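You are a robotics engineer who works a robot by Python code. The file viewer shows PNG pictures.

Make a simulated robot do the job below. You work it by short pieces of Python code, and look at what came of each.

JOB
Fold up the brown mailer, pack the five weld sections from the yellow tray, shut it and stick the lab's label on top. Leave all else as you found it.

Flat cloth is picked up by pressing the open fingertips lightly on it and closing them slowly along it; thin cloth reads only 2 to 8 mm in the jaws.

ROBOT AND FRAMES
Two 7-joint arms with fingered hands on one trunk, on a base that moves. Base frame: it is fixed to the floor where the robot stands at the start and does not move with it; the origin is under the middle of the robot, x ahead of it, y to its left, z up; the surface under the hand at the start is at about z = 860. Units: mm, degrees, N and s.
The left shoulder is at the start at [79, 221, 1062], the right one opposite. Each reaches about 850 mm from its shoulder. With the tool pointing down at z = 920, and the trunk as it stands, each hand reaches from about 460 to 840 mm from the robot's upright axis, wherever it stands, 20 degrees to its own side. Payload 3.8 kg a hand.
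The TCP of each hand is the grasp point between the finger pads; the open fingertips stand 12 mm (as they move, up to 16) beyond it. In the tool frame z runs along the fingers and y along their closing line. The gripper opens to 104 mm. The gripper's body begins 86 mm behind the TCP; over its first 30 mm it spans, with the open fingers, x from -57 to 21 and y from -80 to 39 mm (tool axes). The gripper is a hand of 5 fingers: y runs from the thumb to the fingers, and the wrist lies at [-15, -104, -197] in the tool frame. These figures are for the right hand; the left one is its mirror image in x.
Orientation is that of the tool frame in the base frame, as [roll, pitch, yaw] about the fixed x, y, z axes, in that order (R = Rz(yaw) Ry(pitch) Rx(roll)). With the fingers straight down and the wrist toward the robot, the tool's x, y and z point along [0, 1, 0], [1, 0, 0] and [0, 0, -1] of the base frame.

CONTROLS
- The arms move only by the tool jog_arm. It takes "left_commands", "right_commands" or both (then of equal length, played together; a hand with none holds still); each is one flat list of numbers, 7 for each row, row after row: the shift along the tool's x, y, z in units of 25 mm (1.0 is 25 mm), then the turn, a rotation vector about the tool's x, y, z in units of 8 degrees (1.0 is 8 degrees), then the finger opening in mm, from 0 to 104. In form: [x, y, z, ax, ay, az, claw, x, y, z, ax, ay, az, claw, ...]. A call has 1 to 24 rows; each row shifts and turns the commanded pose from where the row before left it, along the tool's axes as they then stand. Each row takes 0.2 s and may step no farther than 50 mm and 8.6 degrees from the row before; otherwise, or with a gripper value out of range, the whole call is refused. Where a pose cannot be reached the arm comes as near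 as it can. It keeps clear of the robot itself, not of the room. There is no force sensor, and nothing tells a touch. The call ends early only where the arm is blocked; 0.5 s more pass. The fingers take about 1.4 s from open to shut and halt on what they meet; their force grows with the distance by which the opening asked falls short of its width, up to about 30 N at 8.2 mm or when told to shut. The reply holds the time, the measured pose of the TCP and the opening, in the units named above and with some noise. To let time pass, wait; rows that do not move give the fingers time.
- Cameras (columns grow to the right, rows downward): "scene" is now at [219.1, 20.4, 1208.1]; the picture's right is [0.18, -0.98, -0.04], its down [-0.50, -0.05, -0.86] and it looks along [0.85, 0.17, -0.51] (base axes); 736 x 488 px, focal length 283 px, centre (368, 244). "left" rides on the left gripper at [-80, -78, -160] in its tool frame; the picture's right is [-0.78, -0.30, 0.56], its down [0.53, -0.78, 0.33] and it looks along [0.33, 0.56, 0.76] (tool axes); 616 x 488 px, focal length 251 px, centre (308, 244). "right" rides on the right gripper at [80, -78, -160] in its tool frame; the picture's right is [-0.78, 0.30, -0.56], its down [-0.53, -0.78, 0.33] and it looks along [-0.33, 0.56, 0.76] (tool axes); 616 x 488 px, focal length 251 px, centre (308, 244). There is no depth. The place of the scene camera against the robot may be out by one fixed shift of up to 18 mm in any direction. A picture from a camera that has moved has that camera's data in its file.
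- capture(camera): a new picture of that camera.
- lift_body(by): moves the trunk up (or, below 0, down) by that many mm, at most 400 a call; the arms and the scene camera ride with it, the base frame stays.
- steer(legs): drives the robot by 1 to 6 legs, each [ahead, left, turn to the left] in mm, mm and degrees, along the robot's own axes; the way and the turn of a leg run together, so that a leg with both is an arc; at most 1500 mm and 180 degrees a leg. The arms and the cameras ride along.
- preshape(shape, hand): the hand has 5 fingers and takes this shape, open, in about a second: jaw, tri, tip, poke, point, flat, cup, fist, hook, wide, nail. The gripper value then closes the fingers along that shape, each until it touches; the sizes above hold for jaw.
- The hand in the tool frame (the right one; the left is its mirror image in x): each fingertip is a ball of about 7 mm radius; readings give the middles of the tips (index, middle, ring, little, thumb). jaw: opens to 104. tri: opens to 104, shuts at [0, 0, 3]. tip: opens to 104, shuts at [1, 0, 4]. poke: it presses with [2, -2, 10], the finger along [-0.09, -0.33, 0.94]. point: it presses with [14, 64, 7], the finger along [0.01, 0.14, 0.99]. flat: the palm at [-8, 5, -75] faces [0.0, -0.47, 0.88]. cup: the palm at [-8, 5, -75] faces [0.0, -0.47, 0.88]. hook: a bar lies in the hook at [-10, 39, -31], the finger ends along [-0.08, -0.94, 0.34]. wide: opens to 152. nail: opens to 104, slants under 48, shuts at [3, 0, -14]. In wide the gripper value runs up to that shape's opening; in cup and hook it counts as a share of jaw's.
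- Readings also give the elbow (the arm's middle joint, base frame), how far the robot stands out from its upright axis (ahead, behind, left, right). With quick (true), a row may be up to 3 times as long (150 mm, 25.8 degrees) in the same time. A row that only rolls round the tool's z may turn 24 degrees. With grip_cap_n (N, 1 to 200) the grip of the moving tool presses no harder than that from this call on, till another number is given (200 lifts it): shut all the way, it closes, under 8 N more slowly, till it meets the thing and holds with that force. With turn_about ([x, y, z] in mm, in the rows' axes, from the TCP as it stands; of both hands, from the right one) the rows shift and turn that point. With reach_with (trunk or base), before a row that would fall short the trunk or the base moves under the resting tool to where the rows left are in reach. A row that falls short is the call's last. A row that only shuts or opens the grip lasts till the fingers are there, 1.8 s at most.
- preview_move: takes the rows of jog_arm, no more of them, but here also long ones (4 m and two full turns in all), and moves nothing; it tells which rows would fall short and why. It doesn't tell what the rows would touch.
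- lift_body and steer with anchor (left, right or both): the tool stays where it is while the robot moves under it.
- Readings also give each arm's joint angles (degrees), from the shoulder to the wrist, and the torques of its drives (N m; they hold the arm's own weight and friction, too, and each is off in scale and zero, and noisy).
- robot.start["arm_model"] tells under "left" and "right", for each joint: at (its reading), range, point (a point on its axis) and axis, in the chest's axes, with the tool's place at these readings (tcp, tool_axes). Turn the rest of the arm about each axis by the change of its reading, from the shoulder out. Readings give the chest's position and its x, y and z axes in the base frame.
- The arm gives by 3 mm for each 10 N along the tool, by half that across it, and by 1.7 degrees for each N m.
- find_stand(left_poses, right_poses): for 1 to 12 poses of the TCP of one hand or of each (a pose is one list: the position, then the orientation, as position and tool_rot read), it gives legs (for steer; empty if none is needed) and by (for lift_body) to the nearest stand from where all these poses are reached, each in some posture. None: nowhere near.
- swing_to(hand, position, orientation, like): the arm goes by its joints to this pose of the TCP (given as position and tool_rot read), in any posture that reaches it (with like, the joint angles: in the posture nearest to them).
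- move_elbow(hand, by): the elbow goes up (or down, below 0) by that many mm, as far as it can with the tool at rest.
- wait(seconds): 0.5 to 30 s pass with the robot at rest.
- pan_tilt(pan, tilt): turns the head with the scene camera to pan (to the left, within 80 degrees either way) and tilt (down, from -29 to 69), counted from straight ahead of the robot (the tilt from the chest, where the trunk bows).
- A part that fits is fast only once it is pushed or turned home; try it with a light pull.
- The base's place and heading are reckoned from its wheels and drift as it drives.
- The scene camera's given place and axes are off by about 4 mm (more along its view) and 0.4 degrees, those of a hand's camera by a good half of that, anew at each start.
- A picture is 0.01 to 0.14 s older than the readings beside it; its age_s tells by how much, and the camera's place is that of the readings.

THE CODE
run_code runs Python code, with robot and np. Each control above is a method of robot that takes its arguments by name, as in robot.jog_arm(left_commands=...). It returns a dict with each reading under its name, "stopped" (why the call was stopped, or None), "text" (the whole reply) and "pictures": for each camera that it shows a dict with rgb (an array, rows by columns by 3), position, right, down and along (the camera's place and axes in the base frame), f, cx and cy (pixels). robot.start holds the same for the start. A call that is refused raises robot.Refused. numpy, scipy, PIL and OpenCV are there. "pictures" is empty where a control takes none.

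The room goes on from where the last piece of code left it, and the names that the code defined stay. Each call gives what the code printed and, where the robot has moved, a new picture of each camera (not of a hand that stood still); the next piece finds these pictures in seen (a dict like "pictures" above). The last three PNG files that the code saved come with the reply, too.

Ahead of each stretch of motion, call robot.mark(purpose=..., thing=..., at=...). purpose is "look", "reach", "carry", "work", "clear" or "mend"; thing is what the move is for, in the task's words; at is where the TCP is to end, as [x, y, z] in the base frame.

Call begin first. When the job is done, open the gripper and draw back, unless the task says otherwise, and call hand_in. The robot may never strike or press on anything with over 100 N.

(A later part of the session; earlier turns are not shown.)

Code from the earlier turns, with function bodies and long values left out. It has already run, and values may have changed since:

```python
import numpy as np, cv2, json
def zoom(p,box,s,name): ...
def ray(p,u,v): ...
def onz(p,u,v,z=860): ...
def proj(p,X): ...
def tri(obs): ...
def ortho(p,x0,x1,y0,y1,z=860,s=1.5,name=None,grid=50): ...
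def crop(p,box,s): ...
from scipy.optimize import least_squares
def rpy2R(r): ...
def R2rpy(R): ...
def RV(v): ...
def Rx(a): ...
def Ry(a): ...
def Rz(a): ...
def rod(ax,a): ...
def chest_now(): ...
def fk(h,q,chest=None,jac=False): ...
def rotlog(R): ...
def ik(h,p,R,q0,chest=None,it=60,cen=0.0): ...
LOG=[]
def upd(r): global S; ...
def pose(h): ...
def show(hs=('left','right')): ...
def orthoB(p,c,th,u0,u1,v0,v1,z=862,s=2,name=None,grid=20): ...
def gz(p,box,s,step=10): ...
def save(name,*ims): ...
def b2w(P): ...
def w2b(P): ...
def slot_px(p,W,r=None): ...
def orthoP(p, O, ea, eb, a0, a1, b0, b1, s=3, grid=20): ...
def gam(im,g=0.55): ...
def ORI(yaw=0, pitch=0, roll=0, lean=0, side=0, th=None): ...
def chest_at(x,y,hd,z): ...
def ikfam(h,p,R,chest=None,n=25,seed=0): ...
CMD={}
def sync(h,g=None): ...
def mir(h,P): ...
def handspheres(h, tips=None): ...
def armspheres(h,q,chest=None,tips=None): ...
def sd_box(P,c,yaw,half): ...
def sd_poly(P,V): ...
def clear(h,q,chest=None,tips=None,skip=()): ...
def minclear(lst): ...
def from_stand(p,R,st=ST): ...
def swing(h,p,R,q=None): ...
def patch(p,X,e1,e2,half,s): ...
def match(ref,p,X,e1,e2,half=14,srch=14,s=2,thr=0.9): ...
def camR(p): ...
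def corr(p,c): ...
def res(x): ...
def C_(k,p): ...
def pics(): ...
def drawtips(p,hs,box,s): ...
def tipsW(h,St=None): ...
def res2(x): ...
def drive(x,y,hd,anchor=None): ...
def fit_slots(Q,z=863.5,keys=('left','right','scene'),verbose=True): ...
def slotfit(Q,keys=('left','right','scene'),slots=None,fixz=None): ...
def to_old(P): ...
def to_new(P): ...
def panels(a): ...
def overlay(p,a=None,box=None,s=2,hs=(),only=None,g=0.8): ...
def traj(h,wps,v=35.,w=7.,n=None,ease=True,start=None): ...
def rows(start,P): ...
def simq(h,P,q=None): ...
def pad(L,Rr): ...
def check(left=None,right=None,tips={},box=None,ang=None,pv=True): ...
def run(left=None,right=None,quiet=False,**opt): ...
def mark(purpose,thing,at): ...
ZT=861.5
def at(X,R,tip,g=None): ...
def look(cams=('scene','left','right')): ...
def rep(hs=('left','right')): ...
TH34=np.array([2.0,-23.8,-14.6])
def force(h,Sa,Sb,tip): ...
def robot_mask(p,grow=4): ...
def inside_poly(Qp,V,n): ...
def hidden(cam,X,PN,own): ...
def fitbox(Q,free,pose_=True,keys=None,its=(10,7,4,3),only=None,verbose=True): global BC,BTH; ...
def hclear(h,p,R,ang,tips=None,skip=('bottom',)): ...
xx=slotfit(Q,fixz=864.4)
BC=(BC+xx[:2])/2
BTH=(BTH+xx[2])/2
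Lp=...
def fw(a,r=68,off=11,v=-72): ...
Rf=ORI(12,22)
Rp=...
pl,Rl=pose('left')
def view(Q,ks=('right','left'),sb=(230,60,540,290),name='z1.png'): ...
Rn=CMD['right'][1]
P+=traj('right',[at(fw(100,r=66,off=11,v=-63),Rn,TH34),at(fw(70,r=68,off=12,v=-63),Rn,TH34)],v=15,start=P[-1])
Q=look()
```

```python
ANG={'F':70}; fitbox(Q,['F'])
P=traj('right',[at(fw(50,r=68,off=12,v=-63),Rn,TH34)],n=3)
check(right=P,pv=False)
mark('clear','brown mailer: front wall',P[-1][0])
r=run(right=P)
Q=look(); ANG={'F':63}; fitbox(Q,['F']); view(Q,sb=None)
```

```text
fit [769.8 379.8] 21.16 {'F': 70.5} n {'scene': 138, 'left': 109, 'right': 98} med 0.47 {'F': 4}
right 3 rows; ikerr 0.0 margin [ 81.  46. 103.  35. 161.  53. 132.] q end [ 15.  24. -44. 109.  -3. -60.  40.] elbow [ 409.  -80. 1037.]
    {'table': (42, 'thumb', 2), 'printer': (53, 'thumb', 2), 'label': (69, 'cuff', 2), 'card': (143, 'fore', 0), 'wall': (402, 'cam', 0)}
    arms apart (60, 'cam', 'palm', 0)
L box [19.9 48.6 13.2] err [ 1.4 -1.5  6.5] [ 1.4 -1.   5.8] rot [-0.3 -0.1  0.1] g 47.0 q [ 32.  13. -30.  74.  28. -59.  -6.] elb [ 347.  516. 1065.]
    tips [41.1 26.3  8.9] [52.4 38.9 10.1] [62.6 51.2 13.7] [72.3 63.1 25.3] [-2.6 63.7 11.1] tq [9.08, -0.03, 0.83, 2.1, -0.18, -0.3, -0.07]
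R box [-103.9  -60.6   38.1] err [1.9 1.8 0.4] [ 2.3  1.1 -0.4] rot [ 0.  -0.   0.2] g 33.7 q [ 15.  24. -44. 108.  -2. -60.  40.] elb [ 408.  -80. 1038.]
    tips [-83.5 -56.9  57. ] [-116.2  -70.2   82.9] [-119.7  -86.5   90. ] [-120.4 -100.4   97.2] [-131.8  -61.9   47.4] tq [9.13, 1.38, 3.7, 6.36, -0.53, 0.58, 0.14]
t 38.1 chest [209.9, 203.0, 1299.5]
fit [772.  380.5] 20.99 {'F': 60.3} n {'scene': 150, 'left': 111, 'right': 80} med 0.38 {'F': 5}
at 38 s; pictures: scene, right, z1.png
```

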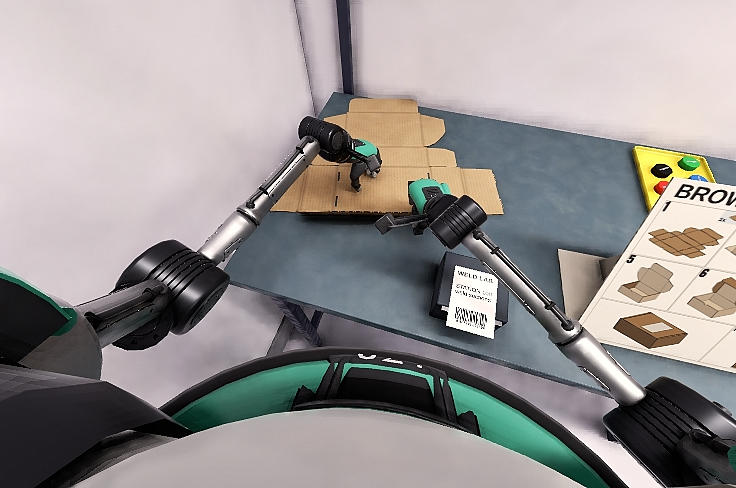

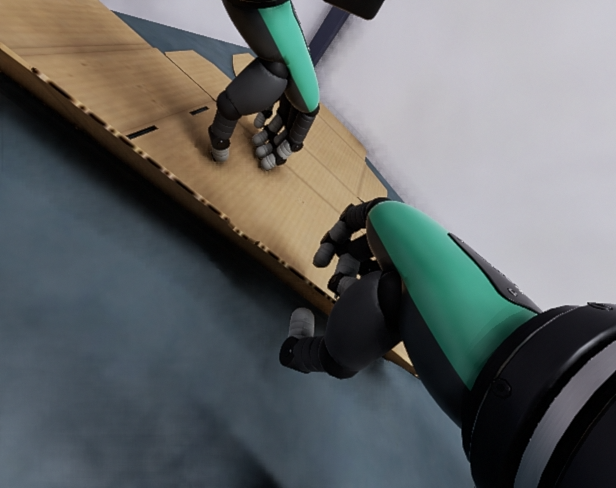

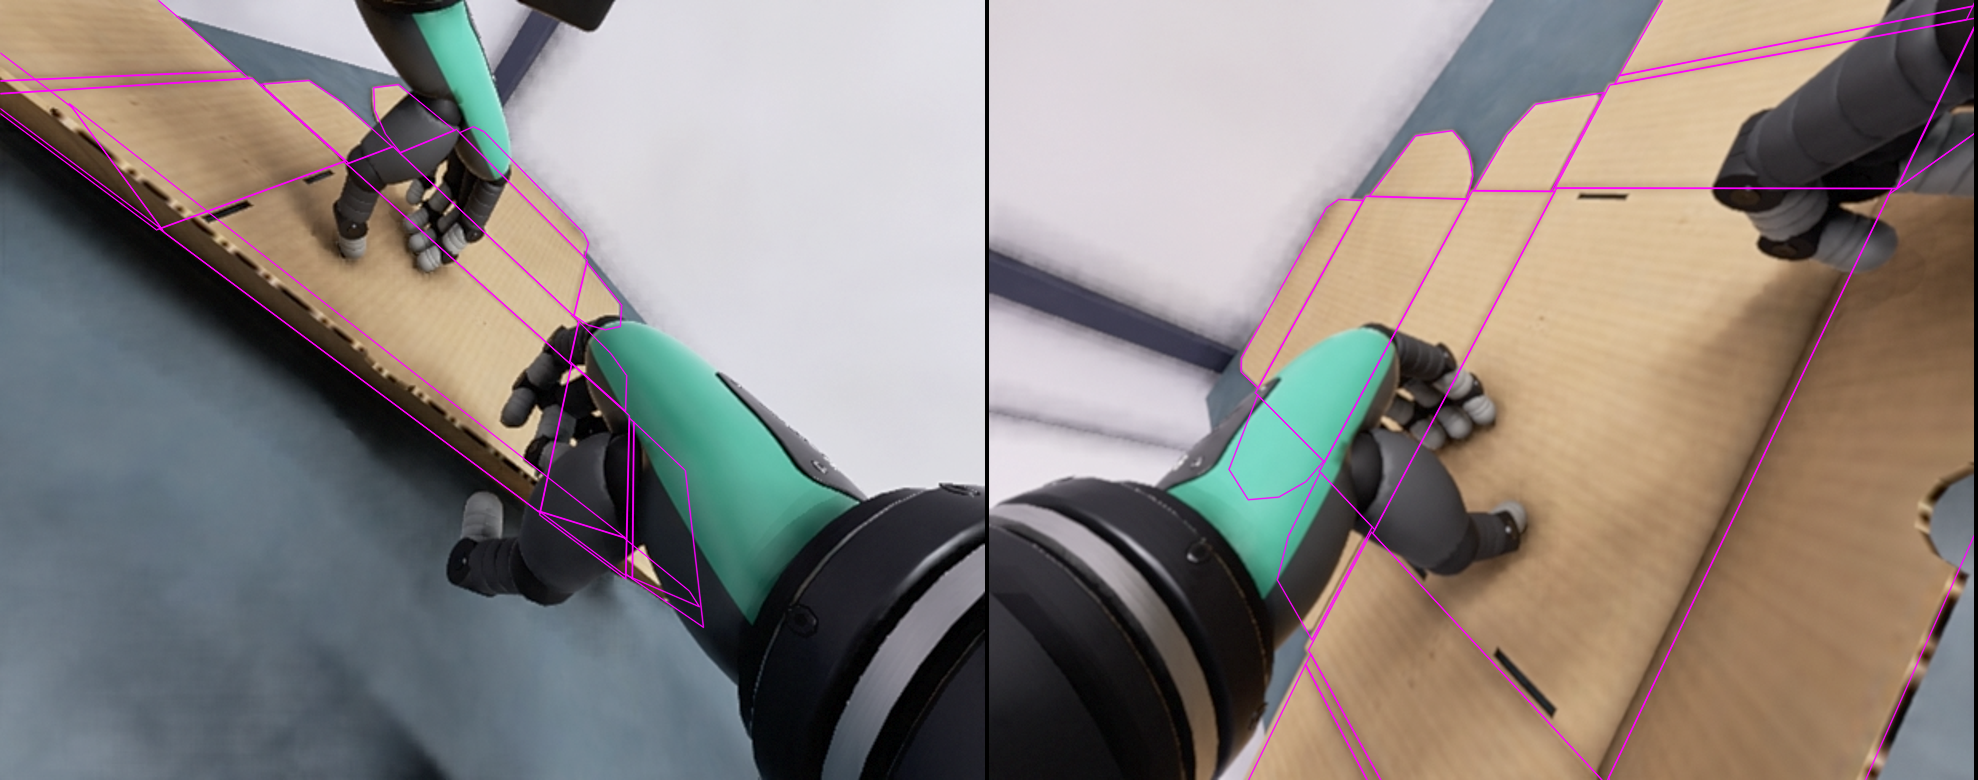

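```python
P=traj('right',[at(fw(a,r=66,off=11,v=-72),Rn,TH34) for a in(60,80,100,120)],v=20)
check(right=P,pv=False)
mark('work','brown mailer: overbend the front wall',P[-1][0])
r=run(right=P,quiet=True); Sa=LOG[-1]
Q=look(); ANG={'F':120}; fitbox(Q,['F'])
upd(robot.wait(seconds=7)); Sb=LOG[-1]; print(Sa['right_joint torques'],Sb['right_joint torques'],force('right',Sb,Sa,TH34))
P=traj('right',[at(fw(a,r=66,off=11,v=-72),Rn,TH34) for a in(100,80,58)],v=20)
r=run(right=P); print(force('right',Sb,LOG[-1],TH34))
Q=look(); ANG={'F':70}; fitbox(Q,['F']); view(Q,sb=None)
```

```text
right 6 rows; ikerr 0.0 margin [ 81.  42. 104.  35. 159.  54. 133.] q end [ 26.  19. -43.  95.   5. -58.  34.] elbow [ 457.  -41. 1052.]
    {'table': (45, 'thumb', 0), 'printer': (54, 'thumb', 0), 'label': (74, 'cuff', 0), 'card': (121, 'fore', 5), 'wall': (394, 'cam', 5)}
    arms apart (23, 'cam', 'cam', 5)
fit [774.9 382.1] 21.58 {'F': 114.8} n {'scene': 114, 'left': 107, 'right': 80} med 0.39 {'F': 39}
[13.09, 0.93, 4.72, 6.12, -0.79, 1.1, 0.17] [13.05, 0.48, 4.45, 5.46, -0.8, 0.76, 0.12] (array([1.2, 0.8, 0.7]), array([ 0.7, -1. , -0.1, -0.2, -0. , -0. ,  0. ]))
L box [14.3 47.6 13.4] err [ 1.4 -1.5  6.6] [ 0.5 -2.3  6.2] rot [-0.3 -0.   0.1] g 47.4 q [ 32.  13. -30.  74.  28. -59.  -5.] elb [ 348.  514. 1062.]
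    tips [35.7 24.8  9.9] [46.7 37.7 10.3] [57.  49.9 13.9] [66.8 61.7 25.5] [-9.  63.3 11.5] tq [8.31, 0.49, 0.9, 2.24, -0.15, -0.1, -0.08]
R box [-97.1 -71.5  42. ] err [ 0.1  0.1 -2.6] [ 0.5 -0.5 -1. ] rot [-0.1 -0.1  0.2] g 33.9 q [ 17.  25. -44. 107.   0. -60.  39.] elb [ 422.  -80. 1041.]
    tips [-76.7 -67.9  61. ] [-109.5  -81.    86.8] [-113.1  -97.2   94. ] [-113.9 -111.1  101.2] [-124.6  -74.    51.7] tq [10.66, 0.71, 3.69, 5.75, -0.39, 0.58, 0.06]
t 48.1 chest [209.7, 200.9, 1298.6]
(array([-2.5,  0.7, -0.4]), array([ 1.2, -0.6, -0.2, -0.3, -0. , -0.1,  0.1]))
fit [773.4 380.6] 21.87 {'F': 69.9} n {'scene': 149, 'left': 108, 'right': 86} med 0.43 {'F': 1}
at 48 s; pictures: scene, right, z1.png
```

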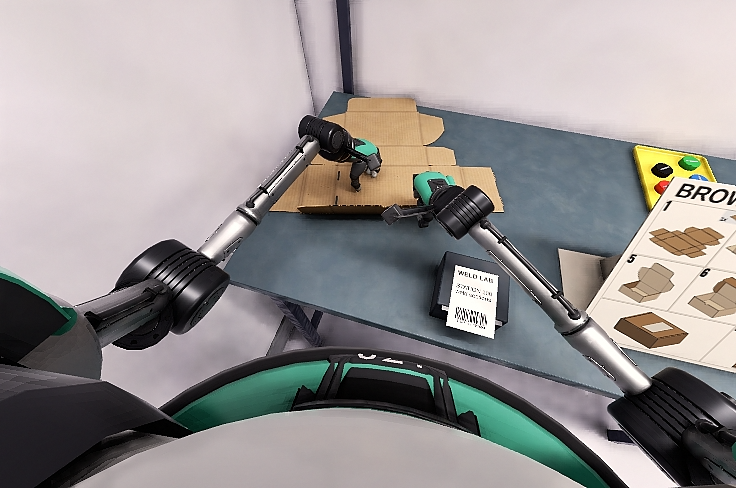

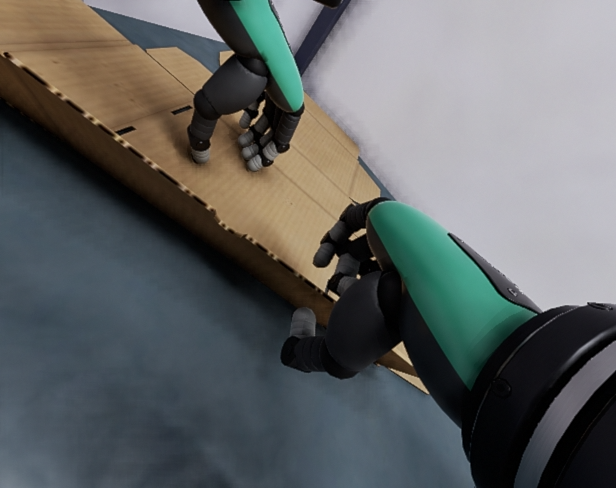

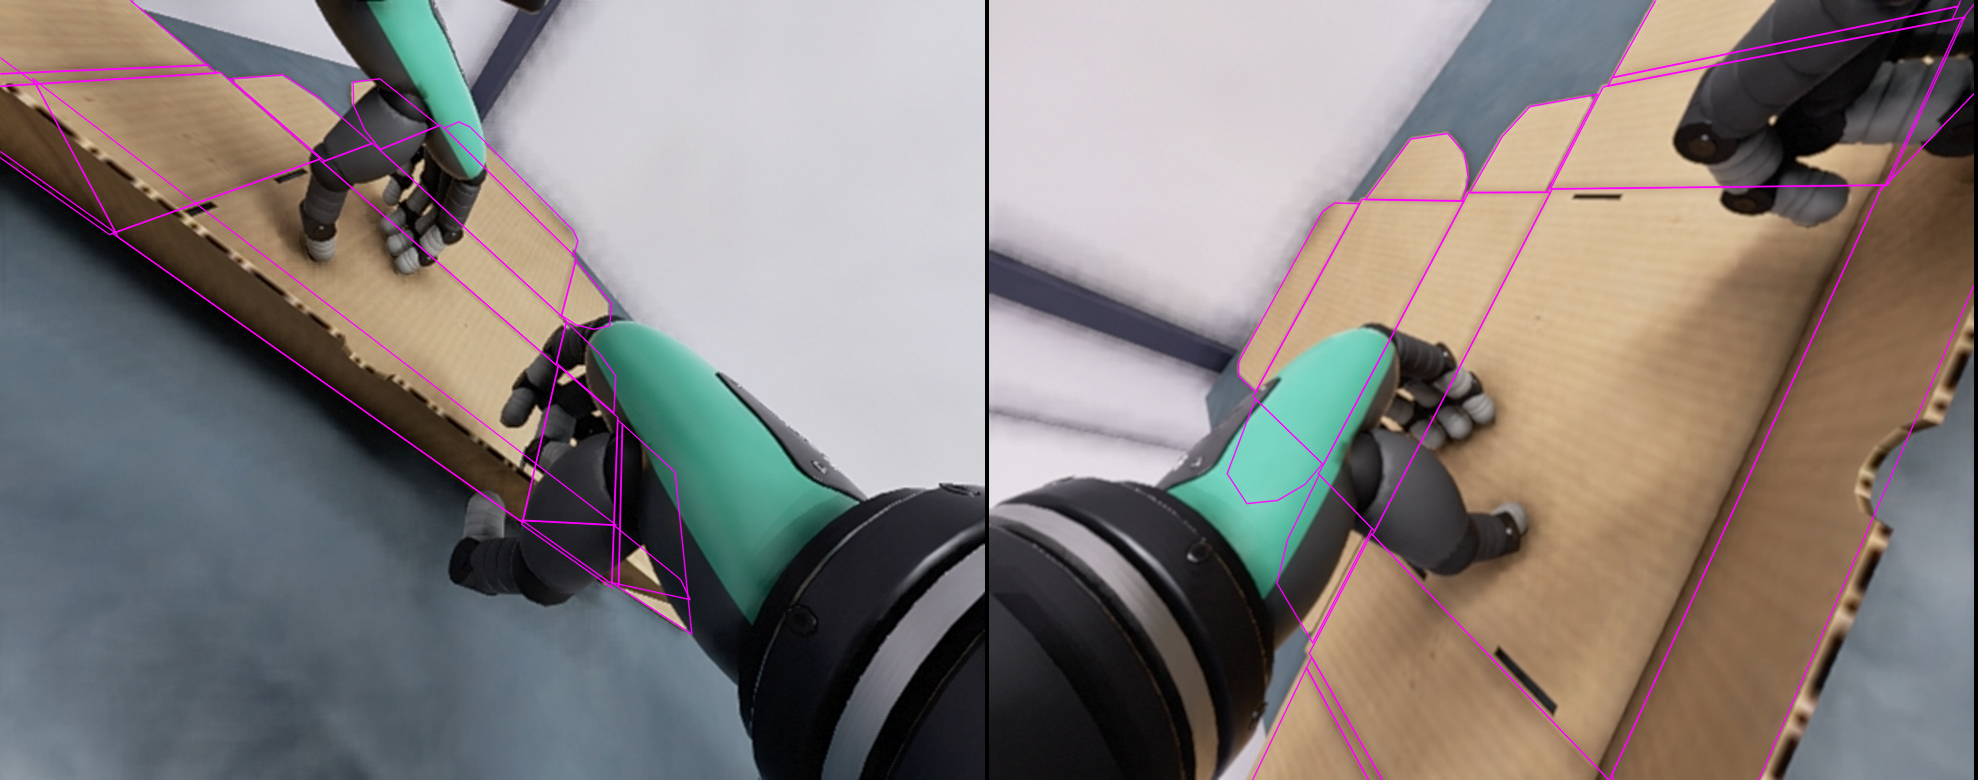

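```python
save('z1.png',gz(Q['right'],(195,195,275,265),9,step=5),gz(Q['left'],(530,245,616,345),8,step=5))
pl=w2b(CMD['left'][0]); Rl=CMD['left'][1]
for du in(20,28,35): print(du,[hclear('left',b2w(pl+[du,5,6]),Rl,{'F':f},skip=('bottom','B')) for f in(135,150,165)])
```

```text
20 [{'F': (21, 'thumb')}, {'F': (10, 'thumb')}, {'F': (7, 'thumb')}]
28 [{}, {'F': (18, 'thumb')}, {'F': (13, 'thumb')}]
35 [{}, {}, {'F': (20, 'thumb')}]
at 48 s; pictures: z1.png
```

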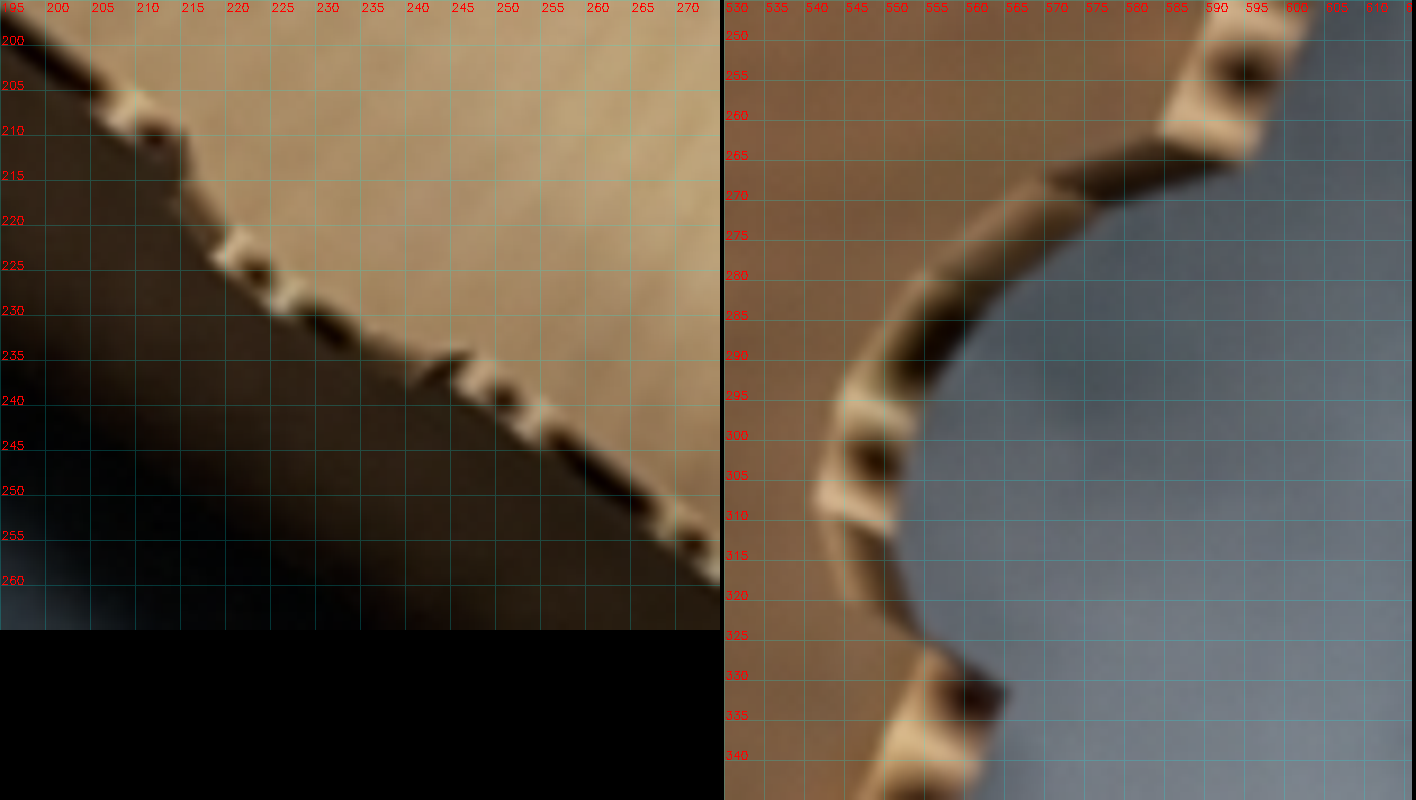

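```python
for a,b in(((247.3,234),(584.3,262)),((245,238.3),(595.8,265.2)),((215.7,209),(555.5,325.7)),((213.3,213.3),(566,331.5))):
    X,e=tri([(Q['right'],*a),(Q['left'],*b)]); B=w2b(X); print(B,e,np.degrees(np.arctan2(B[2]-2.9,-(B[0]+79.5))),np.hypot(B[2]-2.9,B[0]+79.5))
ANG={'F':66}
Lp=traj('left',[(b2w(pl+[0,0,16]),None,None)],n=2,ease=False)
Lp+=traj('left',[(b2w(pl+[14,3,19]),None,None),(b2w(pl+[28,6,15]),None,None)],n=2,ease=False,start=Lp[-1])
Lp+=traj('left',[(b2w(pl+[28,6,0]),None,None)],n=2,ease=False,start=Lp[-1])
Rp=[CMD['right']]*6
Rp+=traj('right',[at(fw(a,r=65,off=11+max(0,a-100)/30,v=-76),Rn,TH34) for a in(66,85,105,120,135,150)],v=20)
check(Lp,Rp,pv=False)
```

```text
[-108.2   -8.8   71.2] [array([1.9, 0.4]), array([-0.3,  3.5])] 67.2506226848583 74.09549771014818
[-110.8   -9.2   70. ] [array([1.8, 0.4]), array([-0.3,  3.3])] 64.96956790749874 74.08582871249222
[-107.9   13.4   71.5] [array([1.7, 0.7]), array([-0.1,  3.2])] 67.53146951777505 74.27047018454476
[-110.5   13.3   70.2] [array([1. , 0.4]), array([-0.1,  1.8])] 65.27497080301987 74.0731323075574
left 13 rows; ikerr 0.0 margin [ 98.  34. 118.  63. 133.  54. 162.] q end [ 37.  11. -29.  65.  31. -56. -10.] elbow [ 367.  513. 1078.]
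    {'table': (-3, 'f0', 5), 'printer': (184, 'cam', 0), 'label': (209, 'cam', 0), 'card': (393, 'cam', 0), 'wall': (142, 'upper', 1)}
right 13 rows; ikerr 0.0 margin [ 83.  39. 103.  37. 158.  54. 133.] q end [ 30.  16. -44.  85.   6. -53.  33.] elbow [ 471.  -26. 1059.]
    {'table': (41, 'thumb', 12), 'printer': (59, 'thumb', 0), 'label': (79, 'cuff', 0), 'card': (113, 'fore', 11), 'wall': (390, 'cam', 12)}
    arms apart (25, 'cam', 'cam', 12)
at 48 s; pictures: none, as the robot has not moved
```

```python
mark('work','brown mailer: overbend the front wall',Rp[-1][0])
Sfree=LOG[-1]
r=run(Lp,Rp); print(force('right',LOG[-1],Sfree,TH34))
Q=look(); ANG={'F':148}; fitbox(Q,['F']); view(Q,sb=None)
```

```text
L box [43.7 55.8 13.7] err [0.7 0.1 6.5] [-0.2 -0.8  7. ] rot [-0.2 -0.1  0.1] g 49.2 q [ 38.  12. -31.  65.  32. -56.  -8.] elb [ 371.  520. 1080.]
    tips [66.7 32.2  9.4] [76.  46.1 10.2] [86.5 57.9 14.3] [96.3 69.7 25.9] [18.6 73.9 10.7] tq [9.16, -1.14, 0.48, 2.82, 0.21, -0.22, 0.0]
R box [ -4.3 -74.5  40.3] err [-0.3  0.4  2.6] [-2.   1.3  3.7] rot [-0.   0.   0.2] g 34.7 q [ 30.  16. -43.  85.   7. -53.  33.] elb [ 471.  -26. 1059.]
    tips [ 16.2 -71.1  59.2] [-16.6 -84.1  85.1] [ -20.3 -100.2   92.3] [ -21.1 -114.2   99.4] [-31.7 -75.6  50.7] tq [12.15, 1.31, 3.85, 4.24, -0.75, 0.8, 0.12]
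t 51.2 chest [207.1, 200.9, 1300.0]
(array([-5.4, -0. ,  3.6]), array([ 1.3,  0. , -0.2, -0.2, -0. , -0. ,  0.1]))
fit [779.5 381.4] 23.72 {'F': 138.5} n {'scene': 135, 'left': 120, 'right': 100} med 0.48 {'F': 30}
at 51 s; pictures: scene, right, left, z1.png
```

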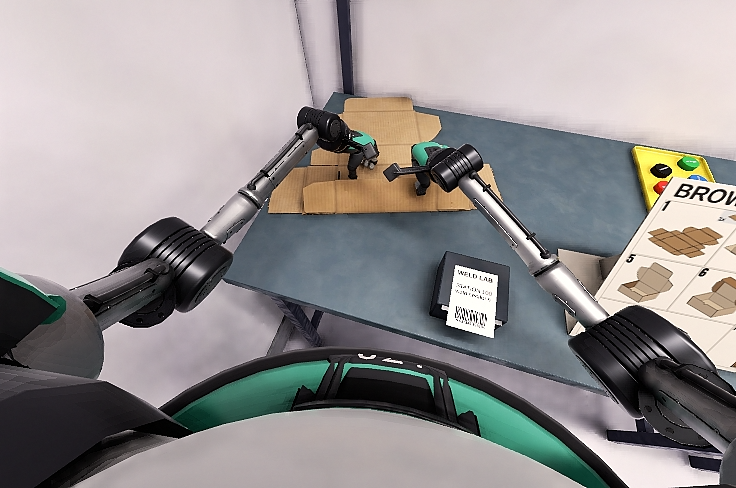

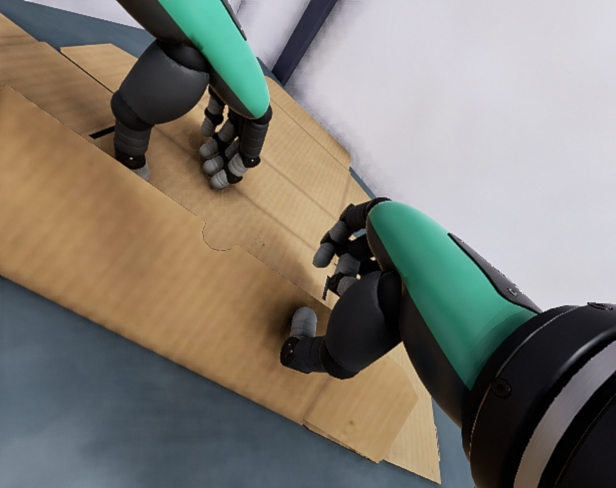

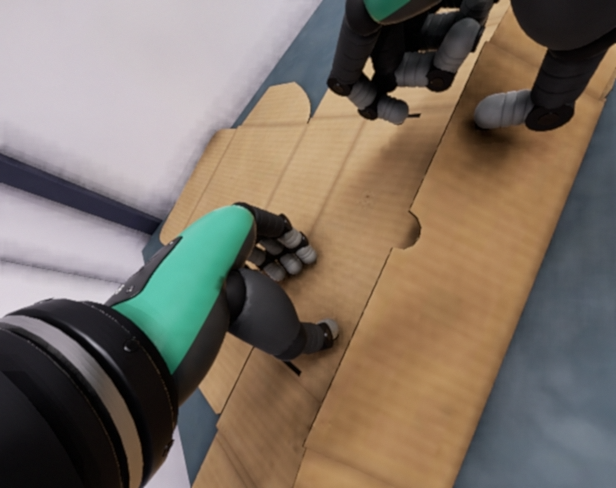

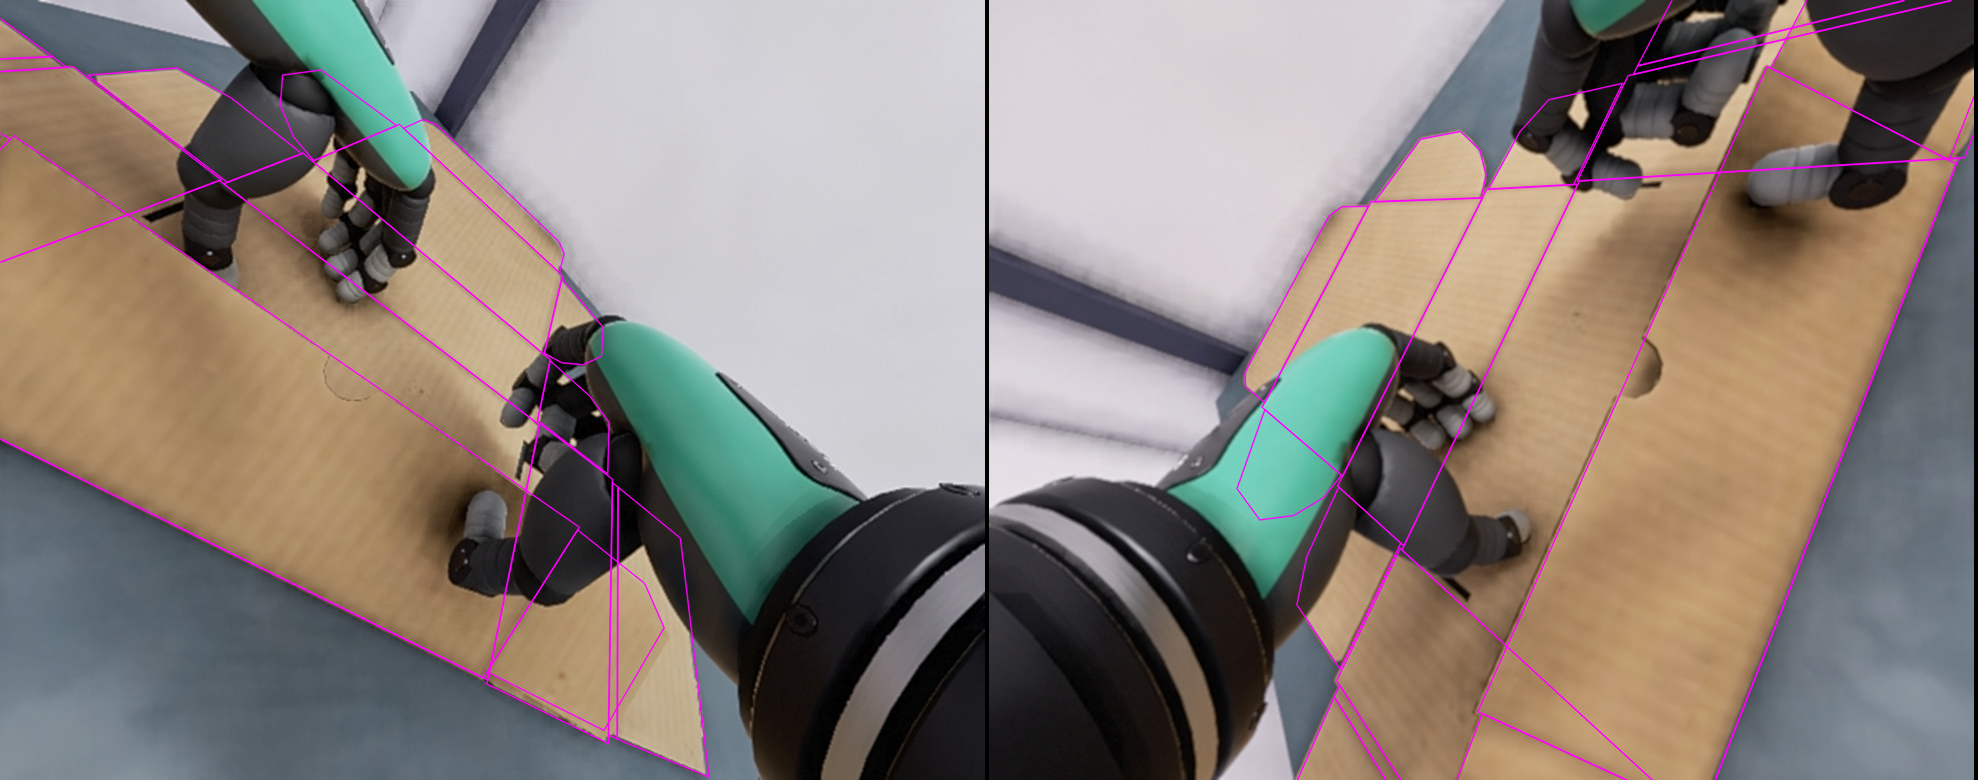

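```python
P=traj('right',[at(fw(155,r=62,off=12,v=-76),Rn,TH34)],n=3); P+=[P[-1]]*4
mark('work','brown mailer: overbend the front wall',P[-1][0])
r=run(right=P,quiet=True); print(force('right',LOG[-1],Sfree,TH34)); rep(['right'])
Q=look(); ANG={'F':151}; fitbox(Q,['F']); view(Q,sb=None)
P=traj('right',[at(fw(a,r=63,off=12,v=-76),Rn,TH34) for a in(135,115,95,68)],v=22)
r=run(right=P)
Q=look(); save('z2.png',gz(Q['right'],(130,120,330,320),4),gz(Q['left'],(420,160,616,400),4))
```

```text
(array([-15.8,   1.4,  11.6]), array([ 1.7, -0.7, -0.4, -0.3, -0.1, -0.1,  0. ]))
R box [ -5.7 -72.4  39.1] err [-3.7  4.5  7.3] [-3.7  3.1  9.3] rot [0.1 0.1 0.2] g 36.2 q [ 31.  15. -43.  82.   7. -52.  32.] elb [ 475.  -19. 1062.]
    tips [ 14.9 -69.7  58. ] [-18.3 -81.6  83.9] [-22.5 -97.6  91. ] [ -23.8 -111.6   98.1] [-36.7 -72.8  48.3] tq [12.22, 2.47, 4.34, 1.11, -1.54, 1.07, 0.0]
t 53.1 chest [205.4, 199.9, 1300.3]
fit [779.5 382.7] 23.55 {'F': 142.8} n {'scene': 122, 'left': 119, 'right': 90} med 0.51 {'F': 26}
L box [39.  55.1 12.9] err [ 0.2 -1.3  5.9] [0.5 0.6 5.9] rot [-0.4 -0.2  0.2] g 50.0 q [ 37.  12. -31.  65.  32. -56.  -8.] elb [ 367.  521. 1081.]
    tips [61.3 30.9  8.7] [71.  44.5  9.5] [81.8 56.  13.6] [91.9 67.6 25.1] [13.3 75.9  9.7] tq [9.51, 0.11, 0.92, 2.5, -0.18, 0.16, -0.14]
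R box [-88.  -75.9  47.6] err [-0.4 -0.5  0.7] [-0.1  1.  -0.7] rot [ 0.  -0.   0.2] g 33.4 q [ 19.  24. -42. 104.   3. -59.  37.] elb [ 430.  -74. 1046.]
    tips [-67.5 -73.   66.5] [-100.7  -85.    92.4] [-104.9 -101.1   99.5] [-106.1 -115.   106.7] [-115.  -77.   56.] tq [11.26, 1.48, 3.93, 5.73, -0.36, 0.55, 0.05]
t 54.8 chest [208.0, 202.9, 1298.7]
at 55 s; pictures: scene, right, z1.png, z2.png
```

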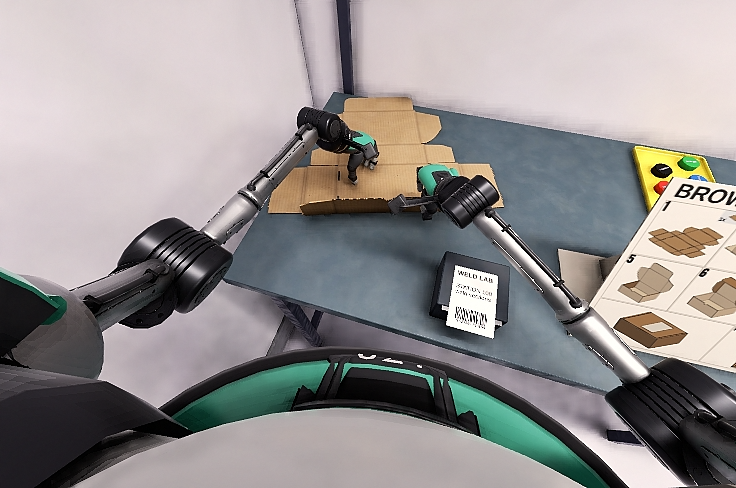

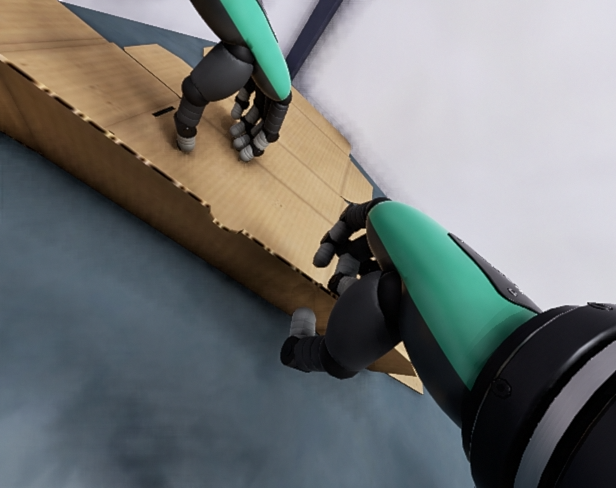

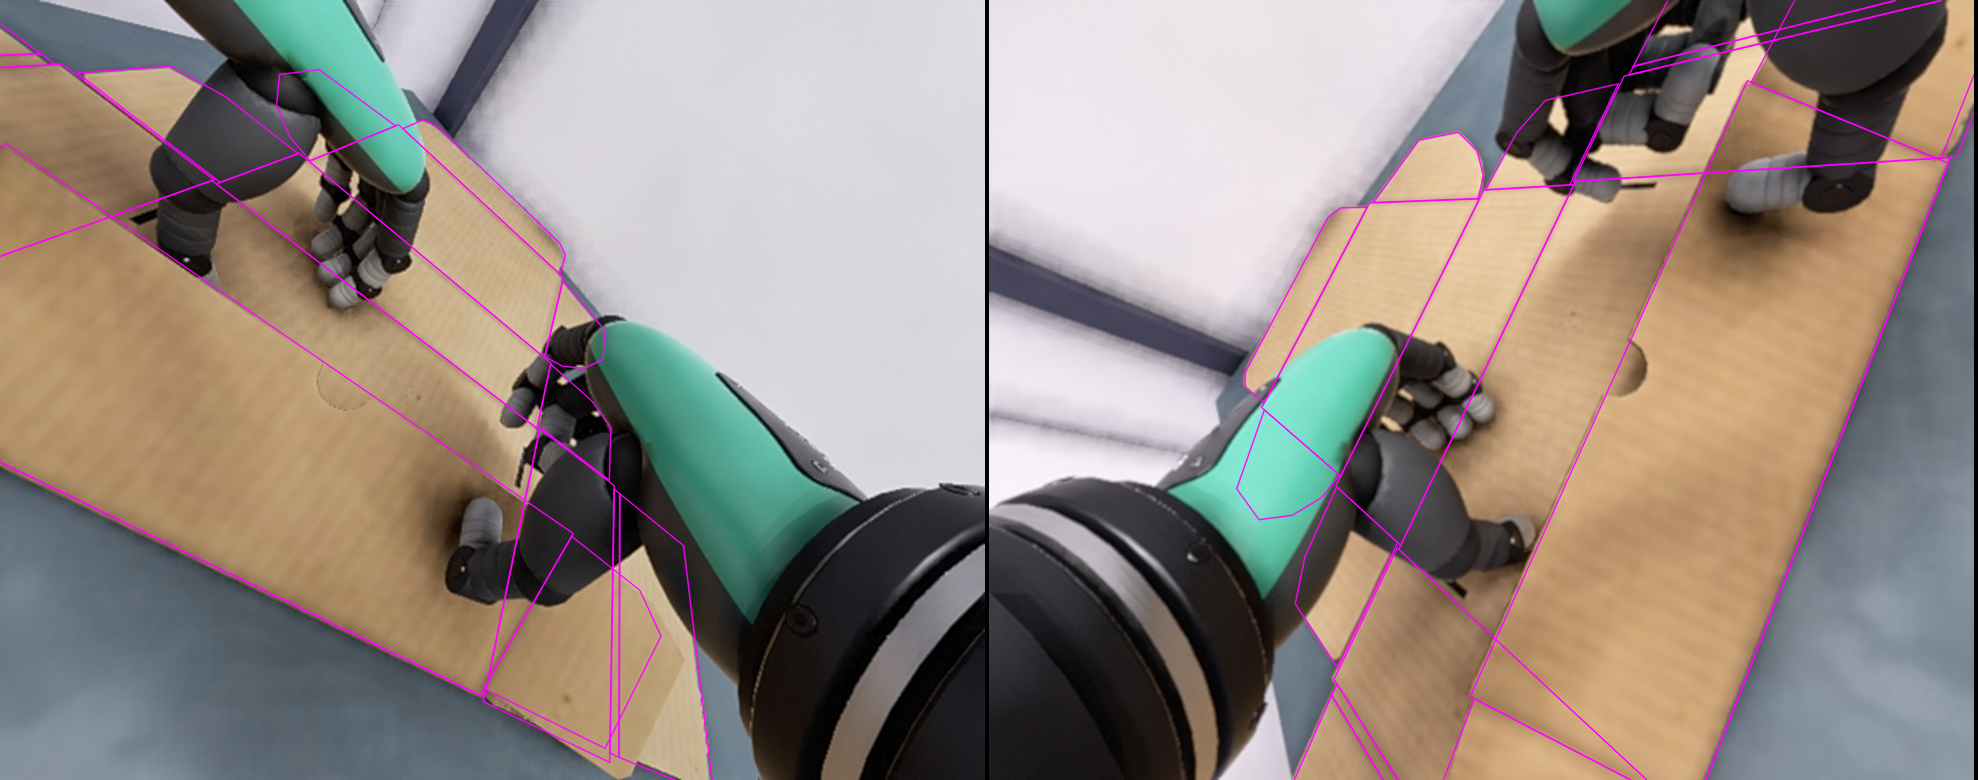

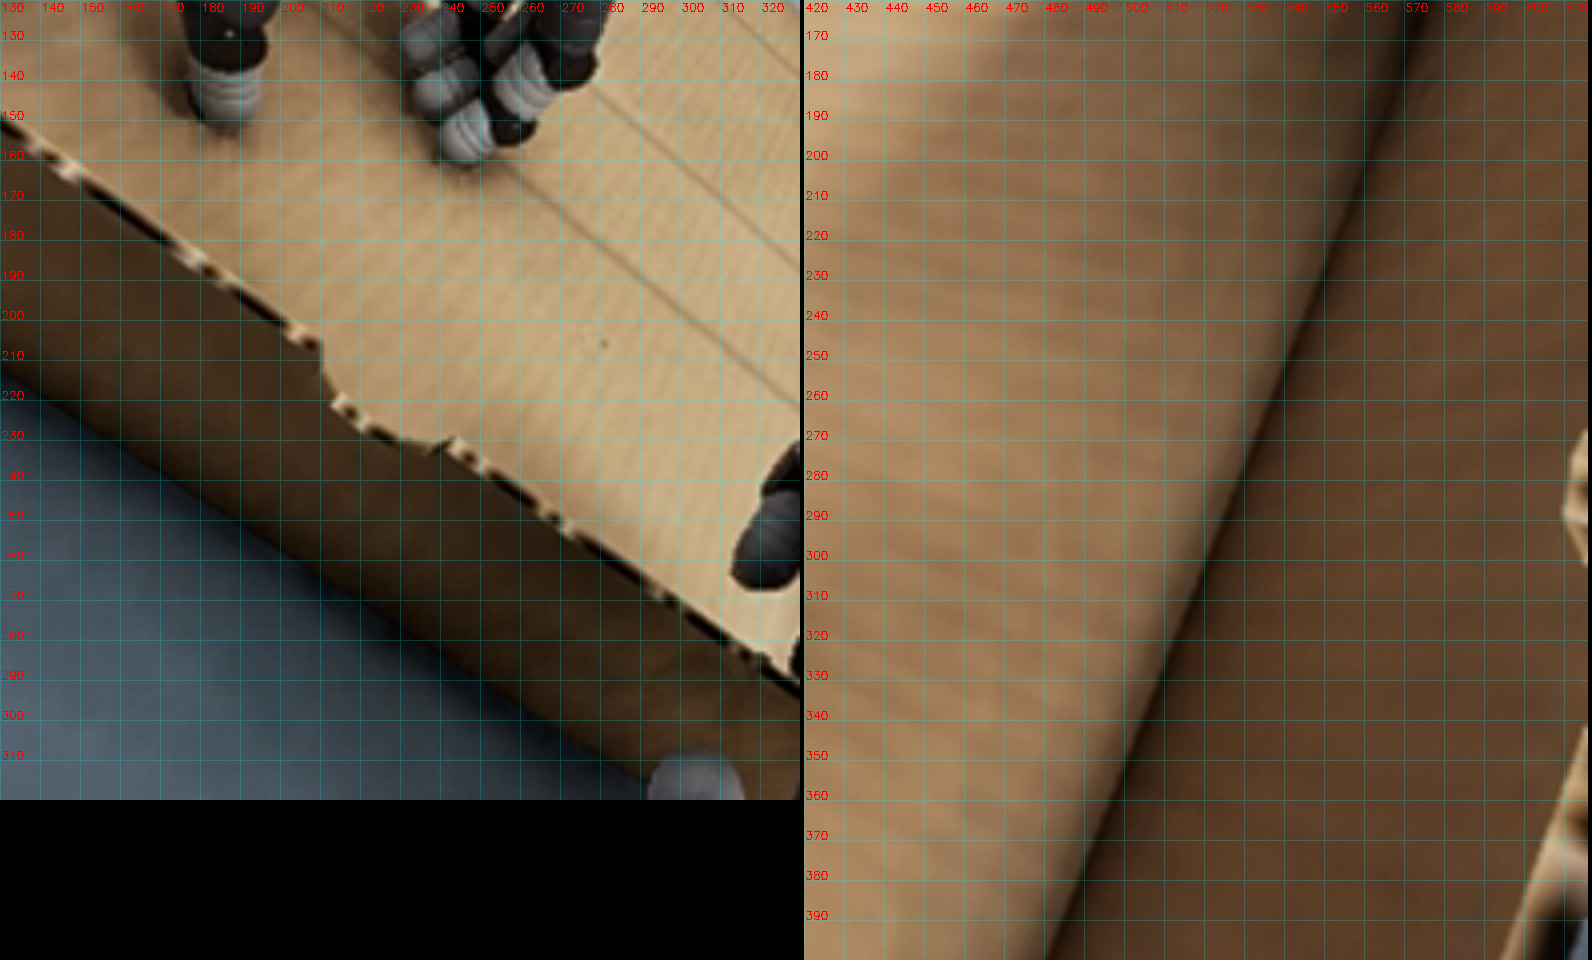

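```python
T_=1.5
def ptfit(obs,free,pose_=False):
    """obs: (pic, panel, weights/vertex mix as (i,j,t), (u,v))"""
    global BC,BTH
    def r(x):
        a=dict(ANG);a.update(zip(free,x[3:]));PN=panels(a);o=[]
        for p,nm,(i,j,t),uv in obs:
            V=PN[nm];X=(V[i]+(V[j]-V[i])*t)@Rz(x[2]).T+[x[0],x[1],ZT]; o.append(proj(p,X)-uv)
        return np.r_[np.concatenate(o),(x[:3]-x0[:3])*(.02 if pose_ else 100),(x[3:]-x0[3:])*.005]
    x0=np.r_[BC,BTH,[ANG.get(k,0.) for k in free]]; s=least_squares(r,x0); x=s.x
    BC=x[:2].copy();BTH=float(x[2]);ANG.update({k:round(float(v),1) for k,v in zip(free,x[3:])}); print('ptfit',BC,round(BTH,2),ANG,r(x)[:2*len(obs)])
ANG={'F':76}; fitbox(Q,[],only=['Sl','Sr','Il','Ir','Dl','Dr','K','eBl','eBr'])
ptfit([(Q['right'],'F',(0,3,109/240),(241.5,231)),(Q['right'],'F',(0,3,131/240),(209,207.5))],['F'])
view(Q)
```

```text
fit [781.  382.2] 23.61 {'F': 76} n {'scene': 146, 'left': 117, 'right': 85} med 0.5 {}
ptfit [781.  382.2] 23.61 {'F': 73.8} [2.9 2.1 2.1 1.7]
at 55 s; pictures: z1.png, z2.png
```

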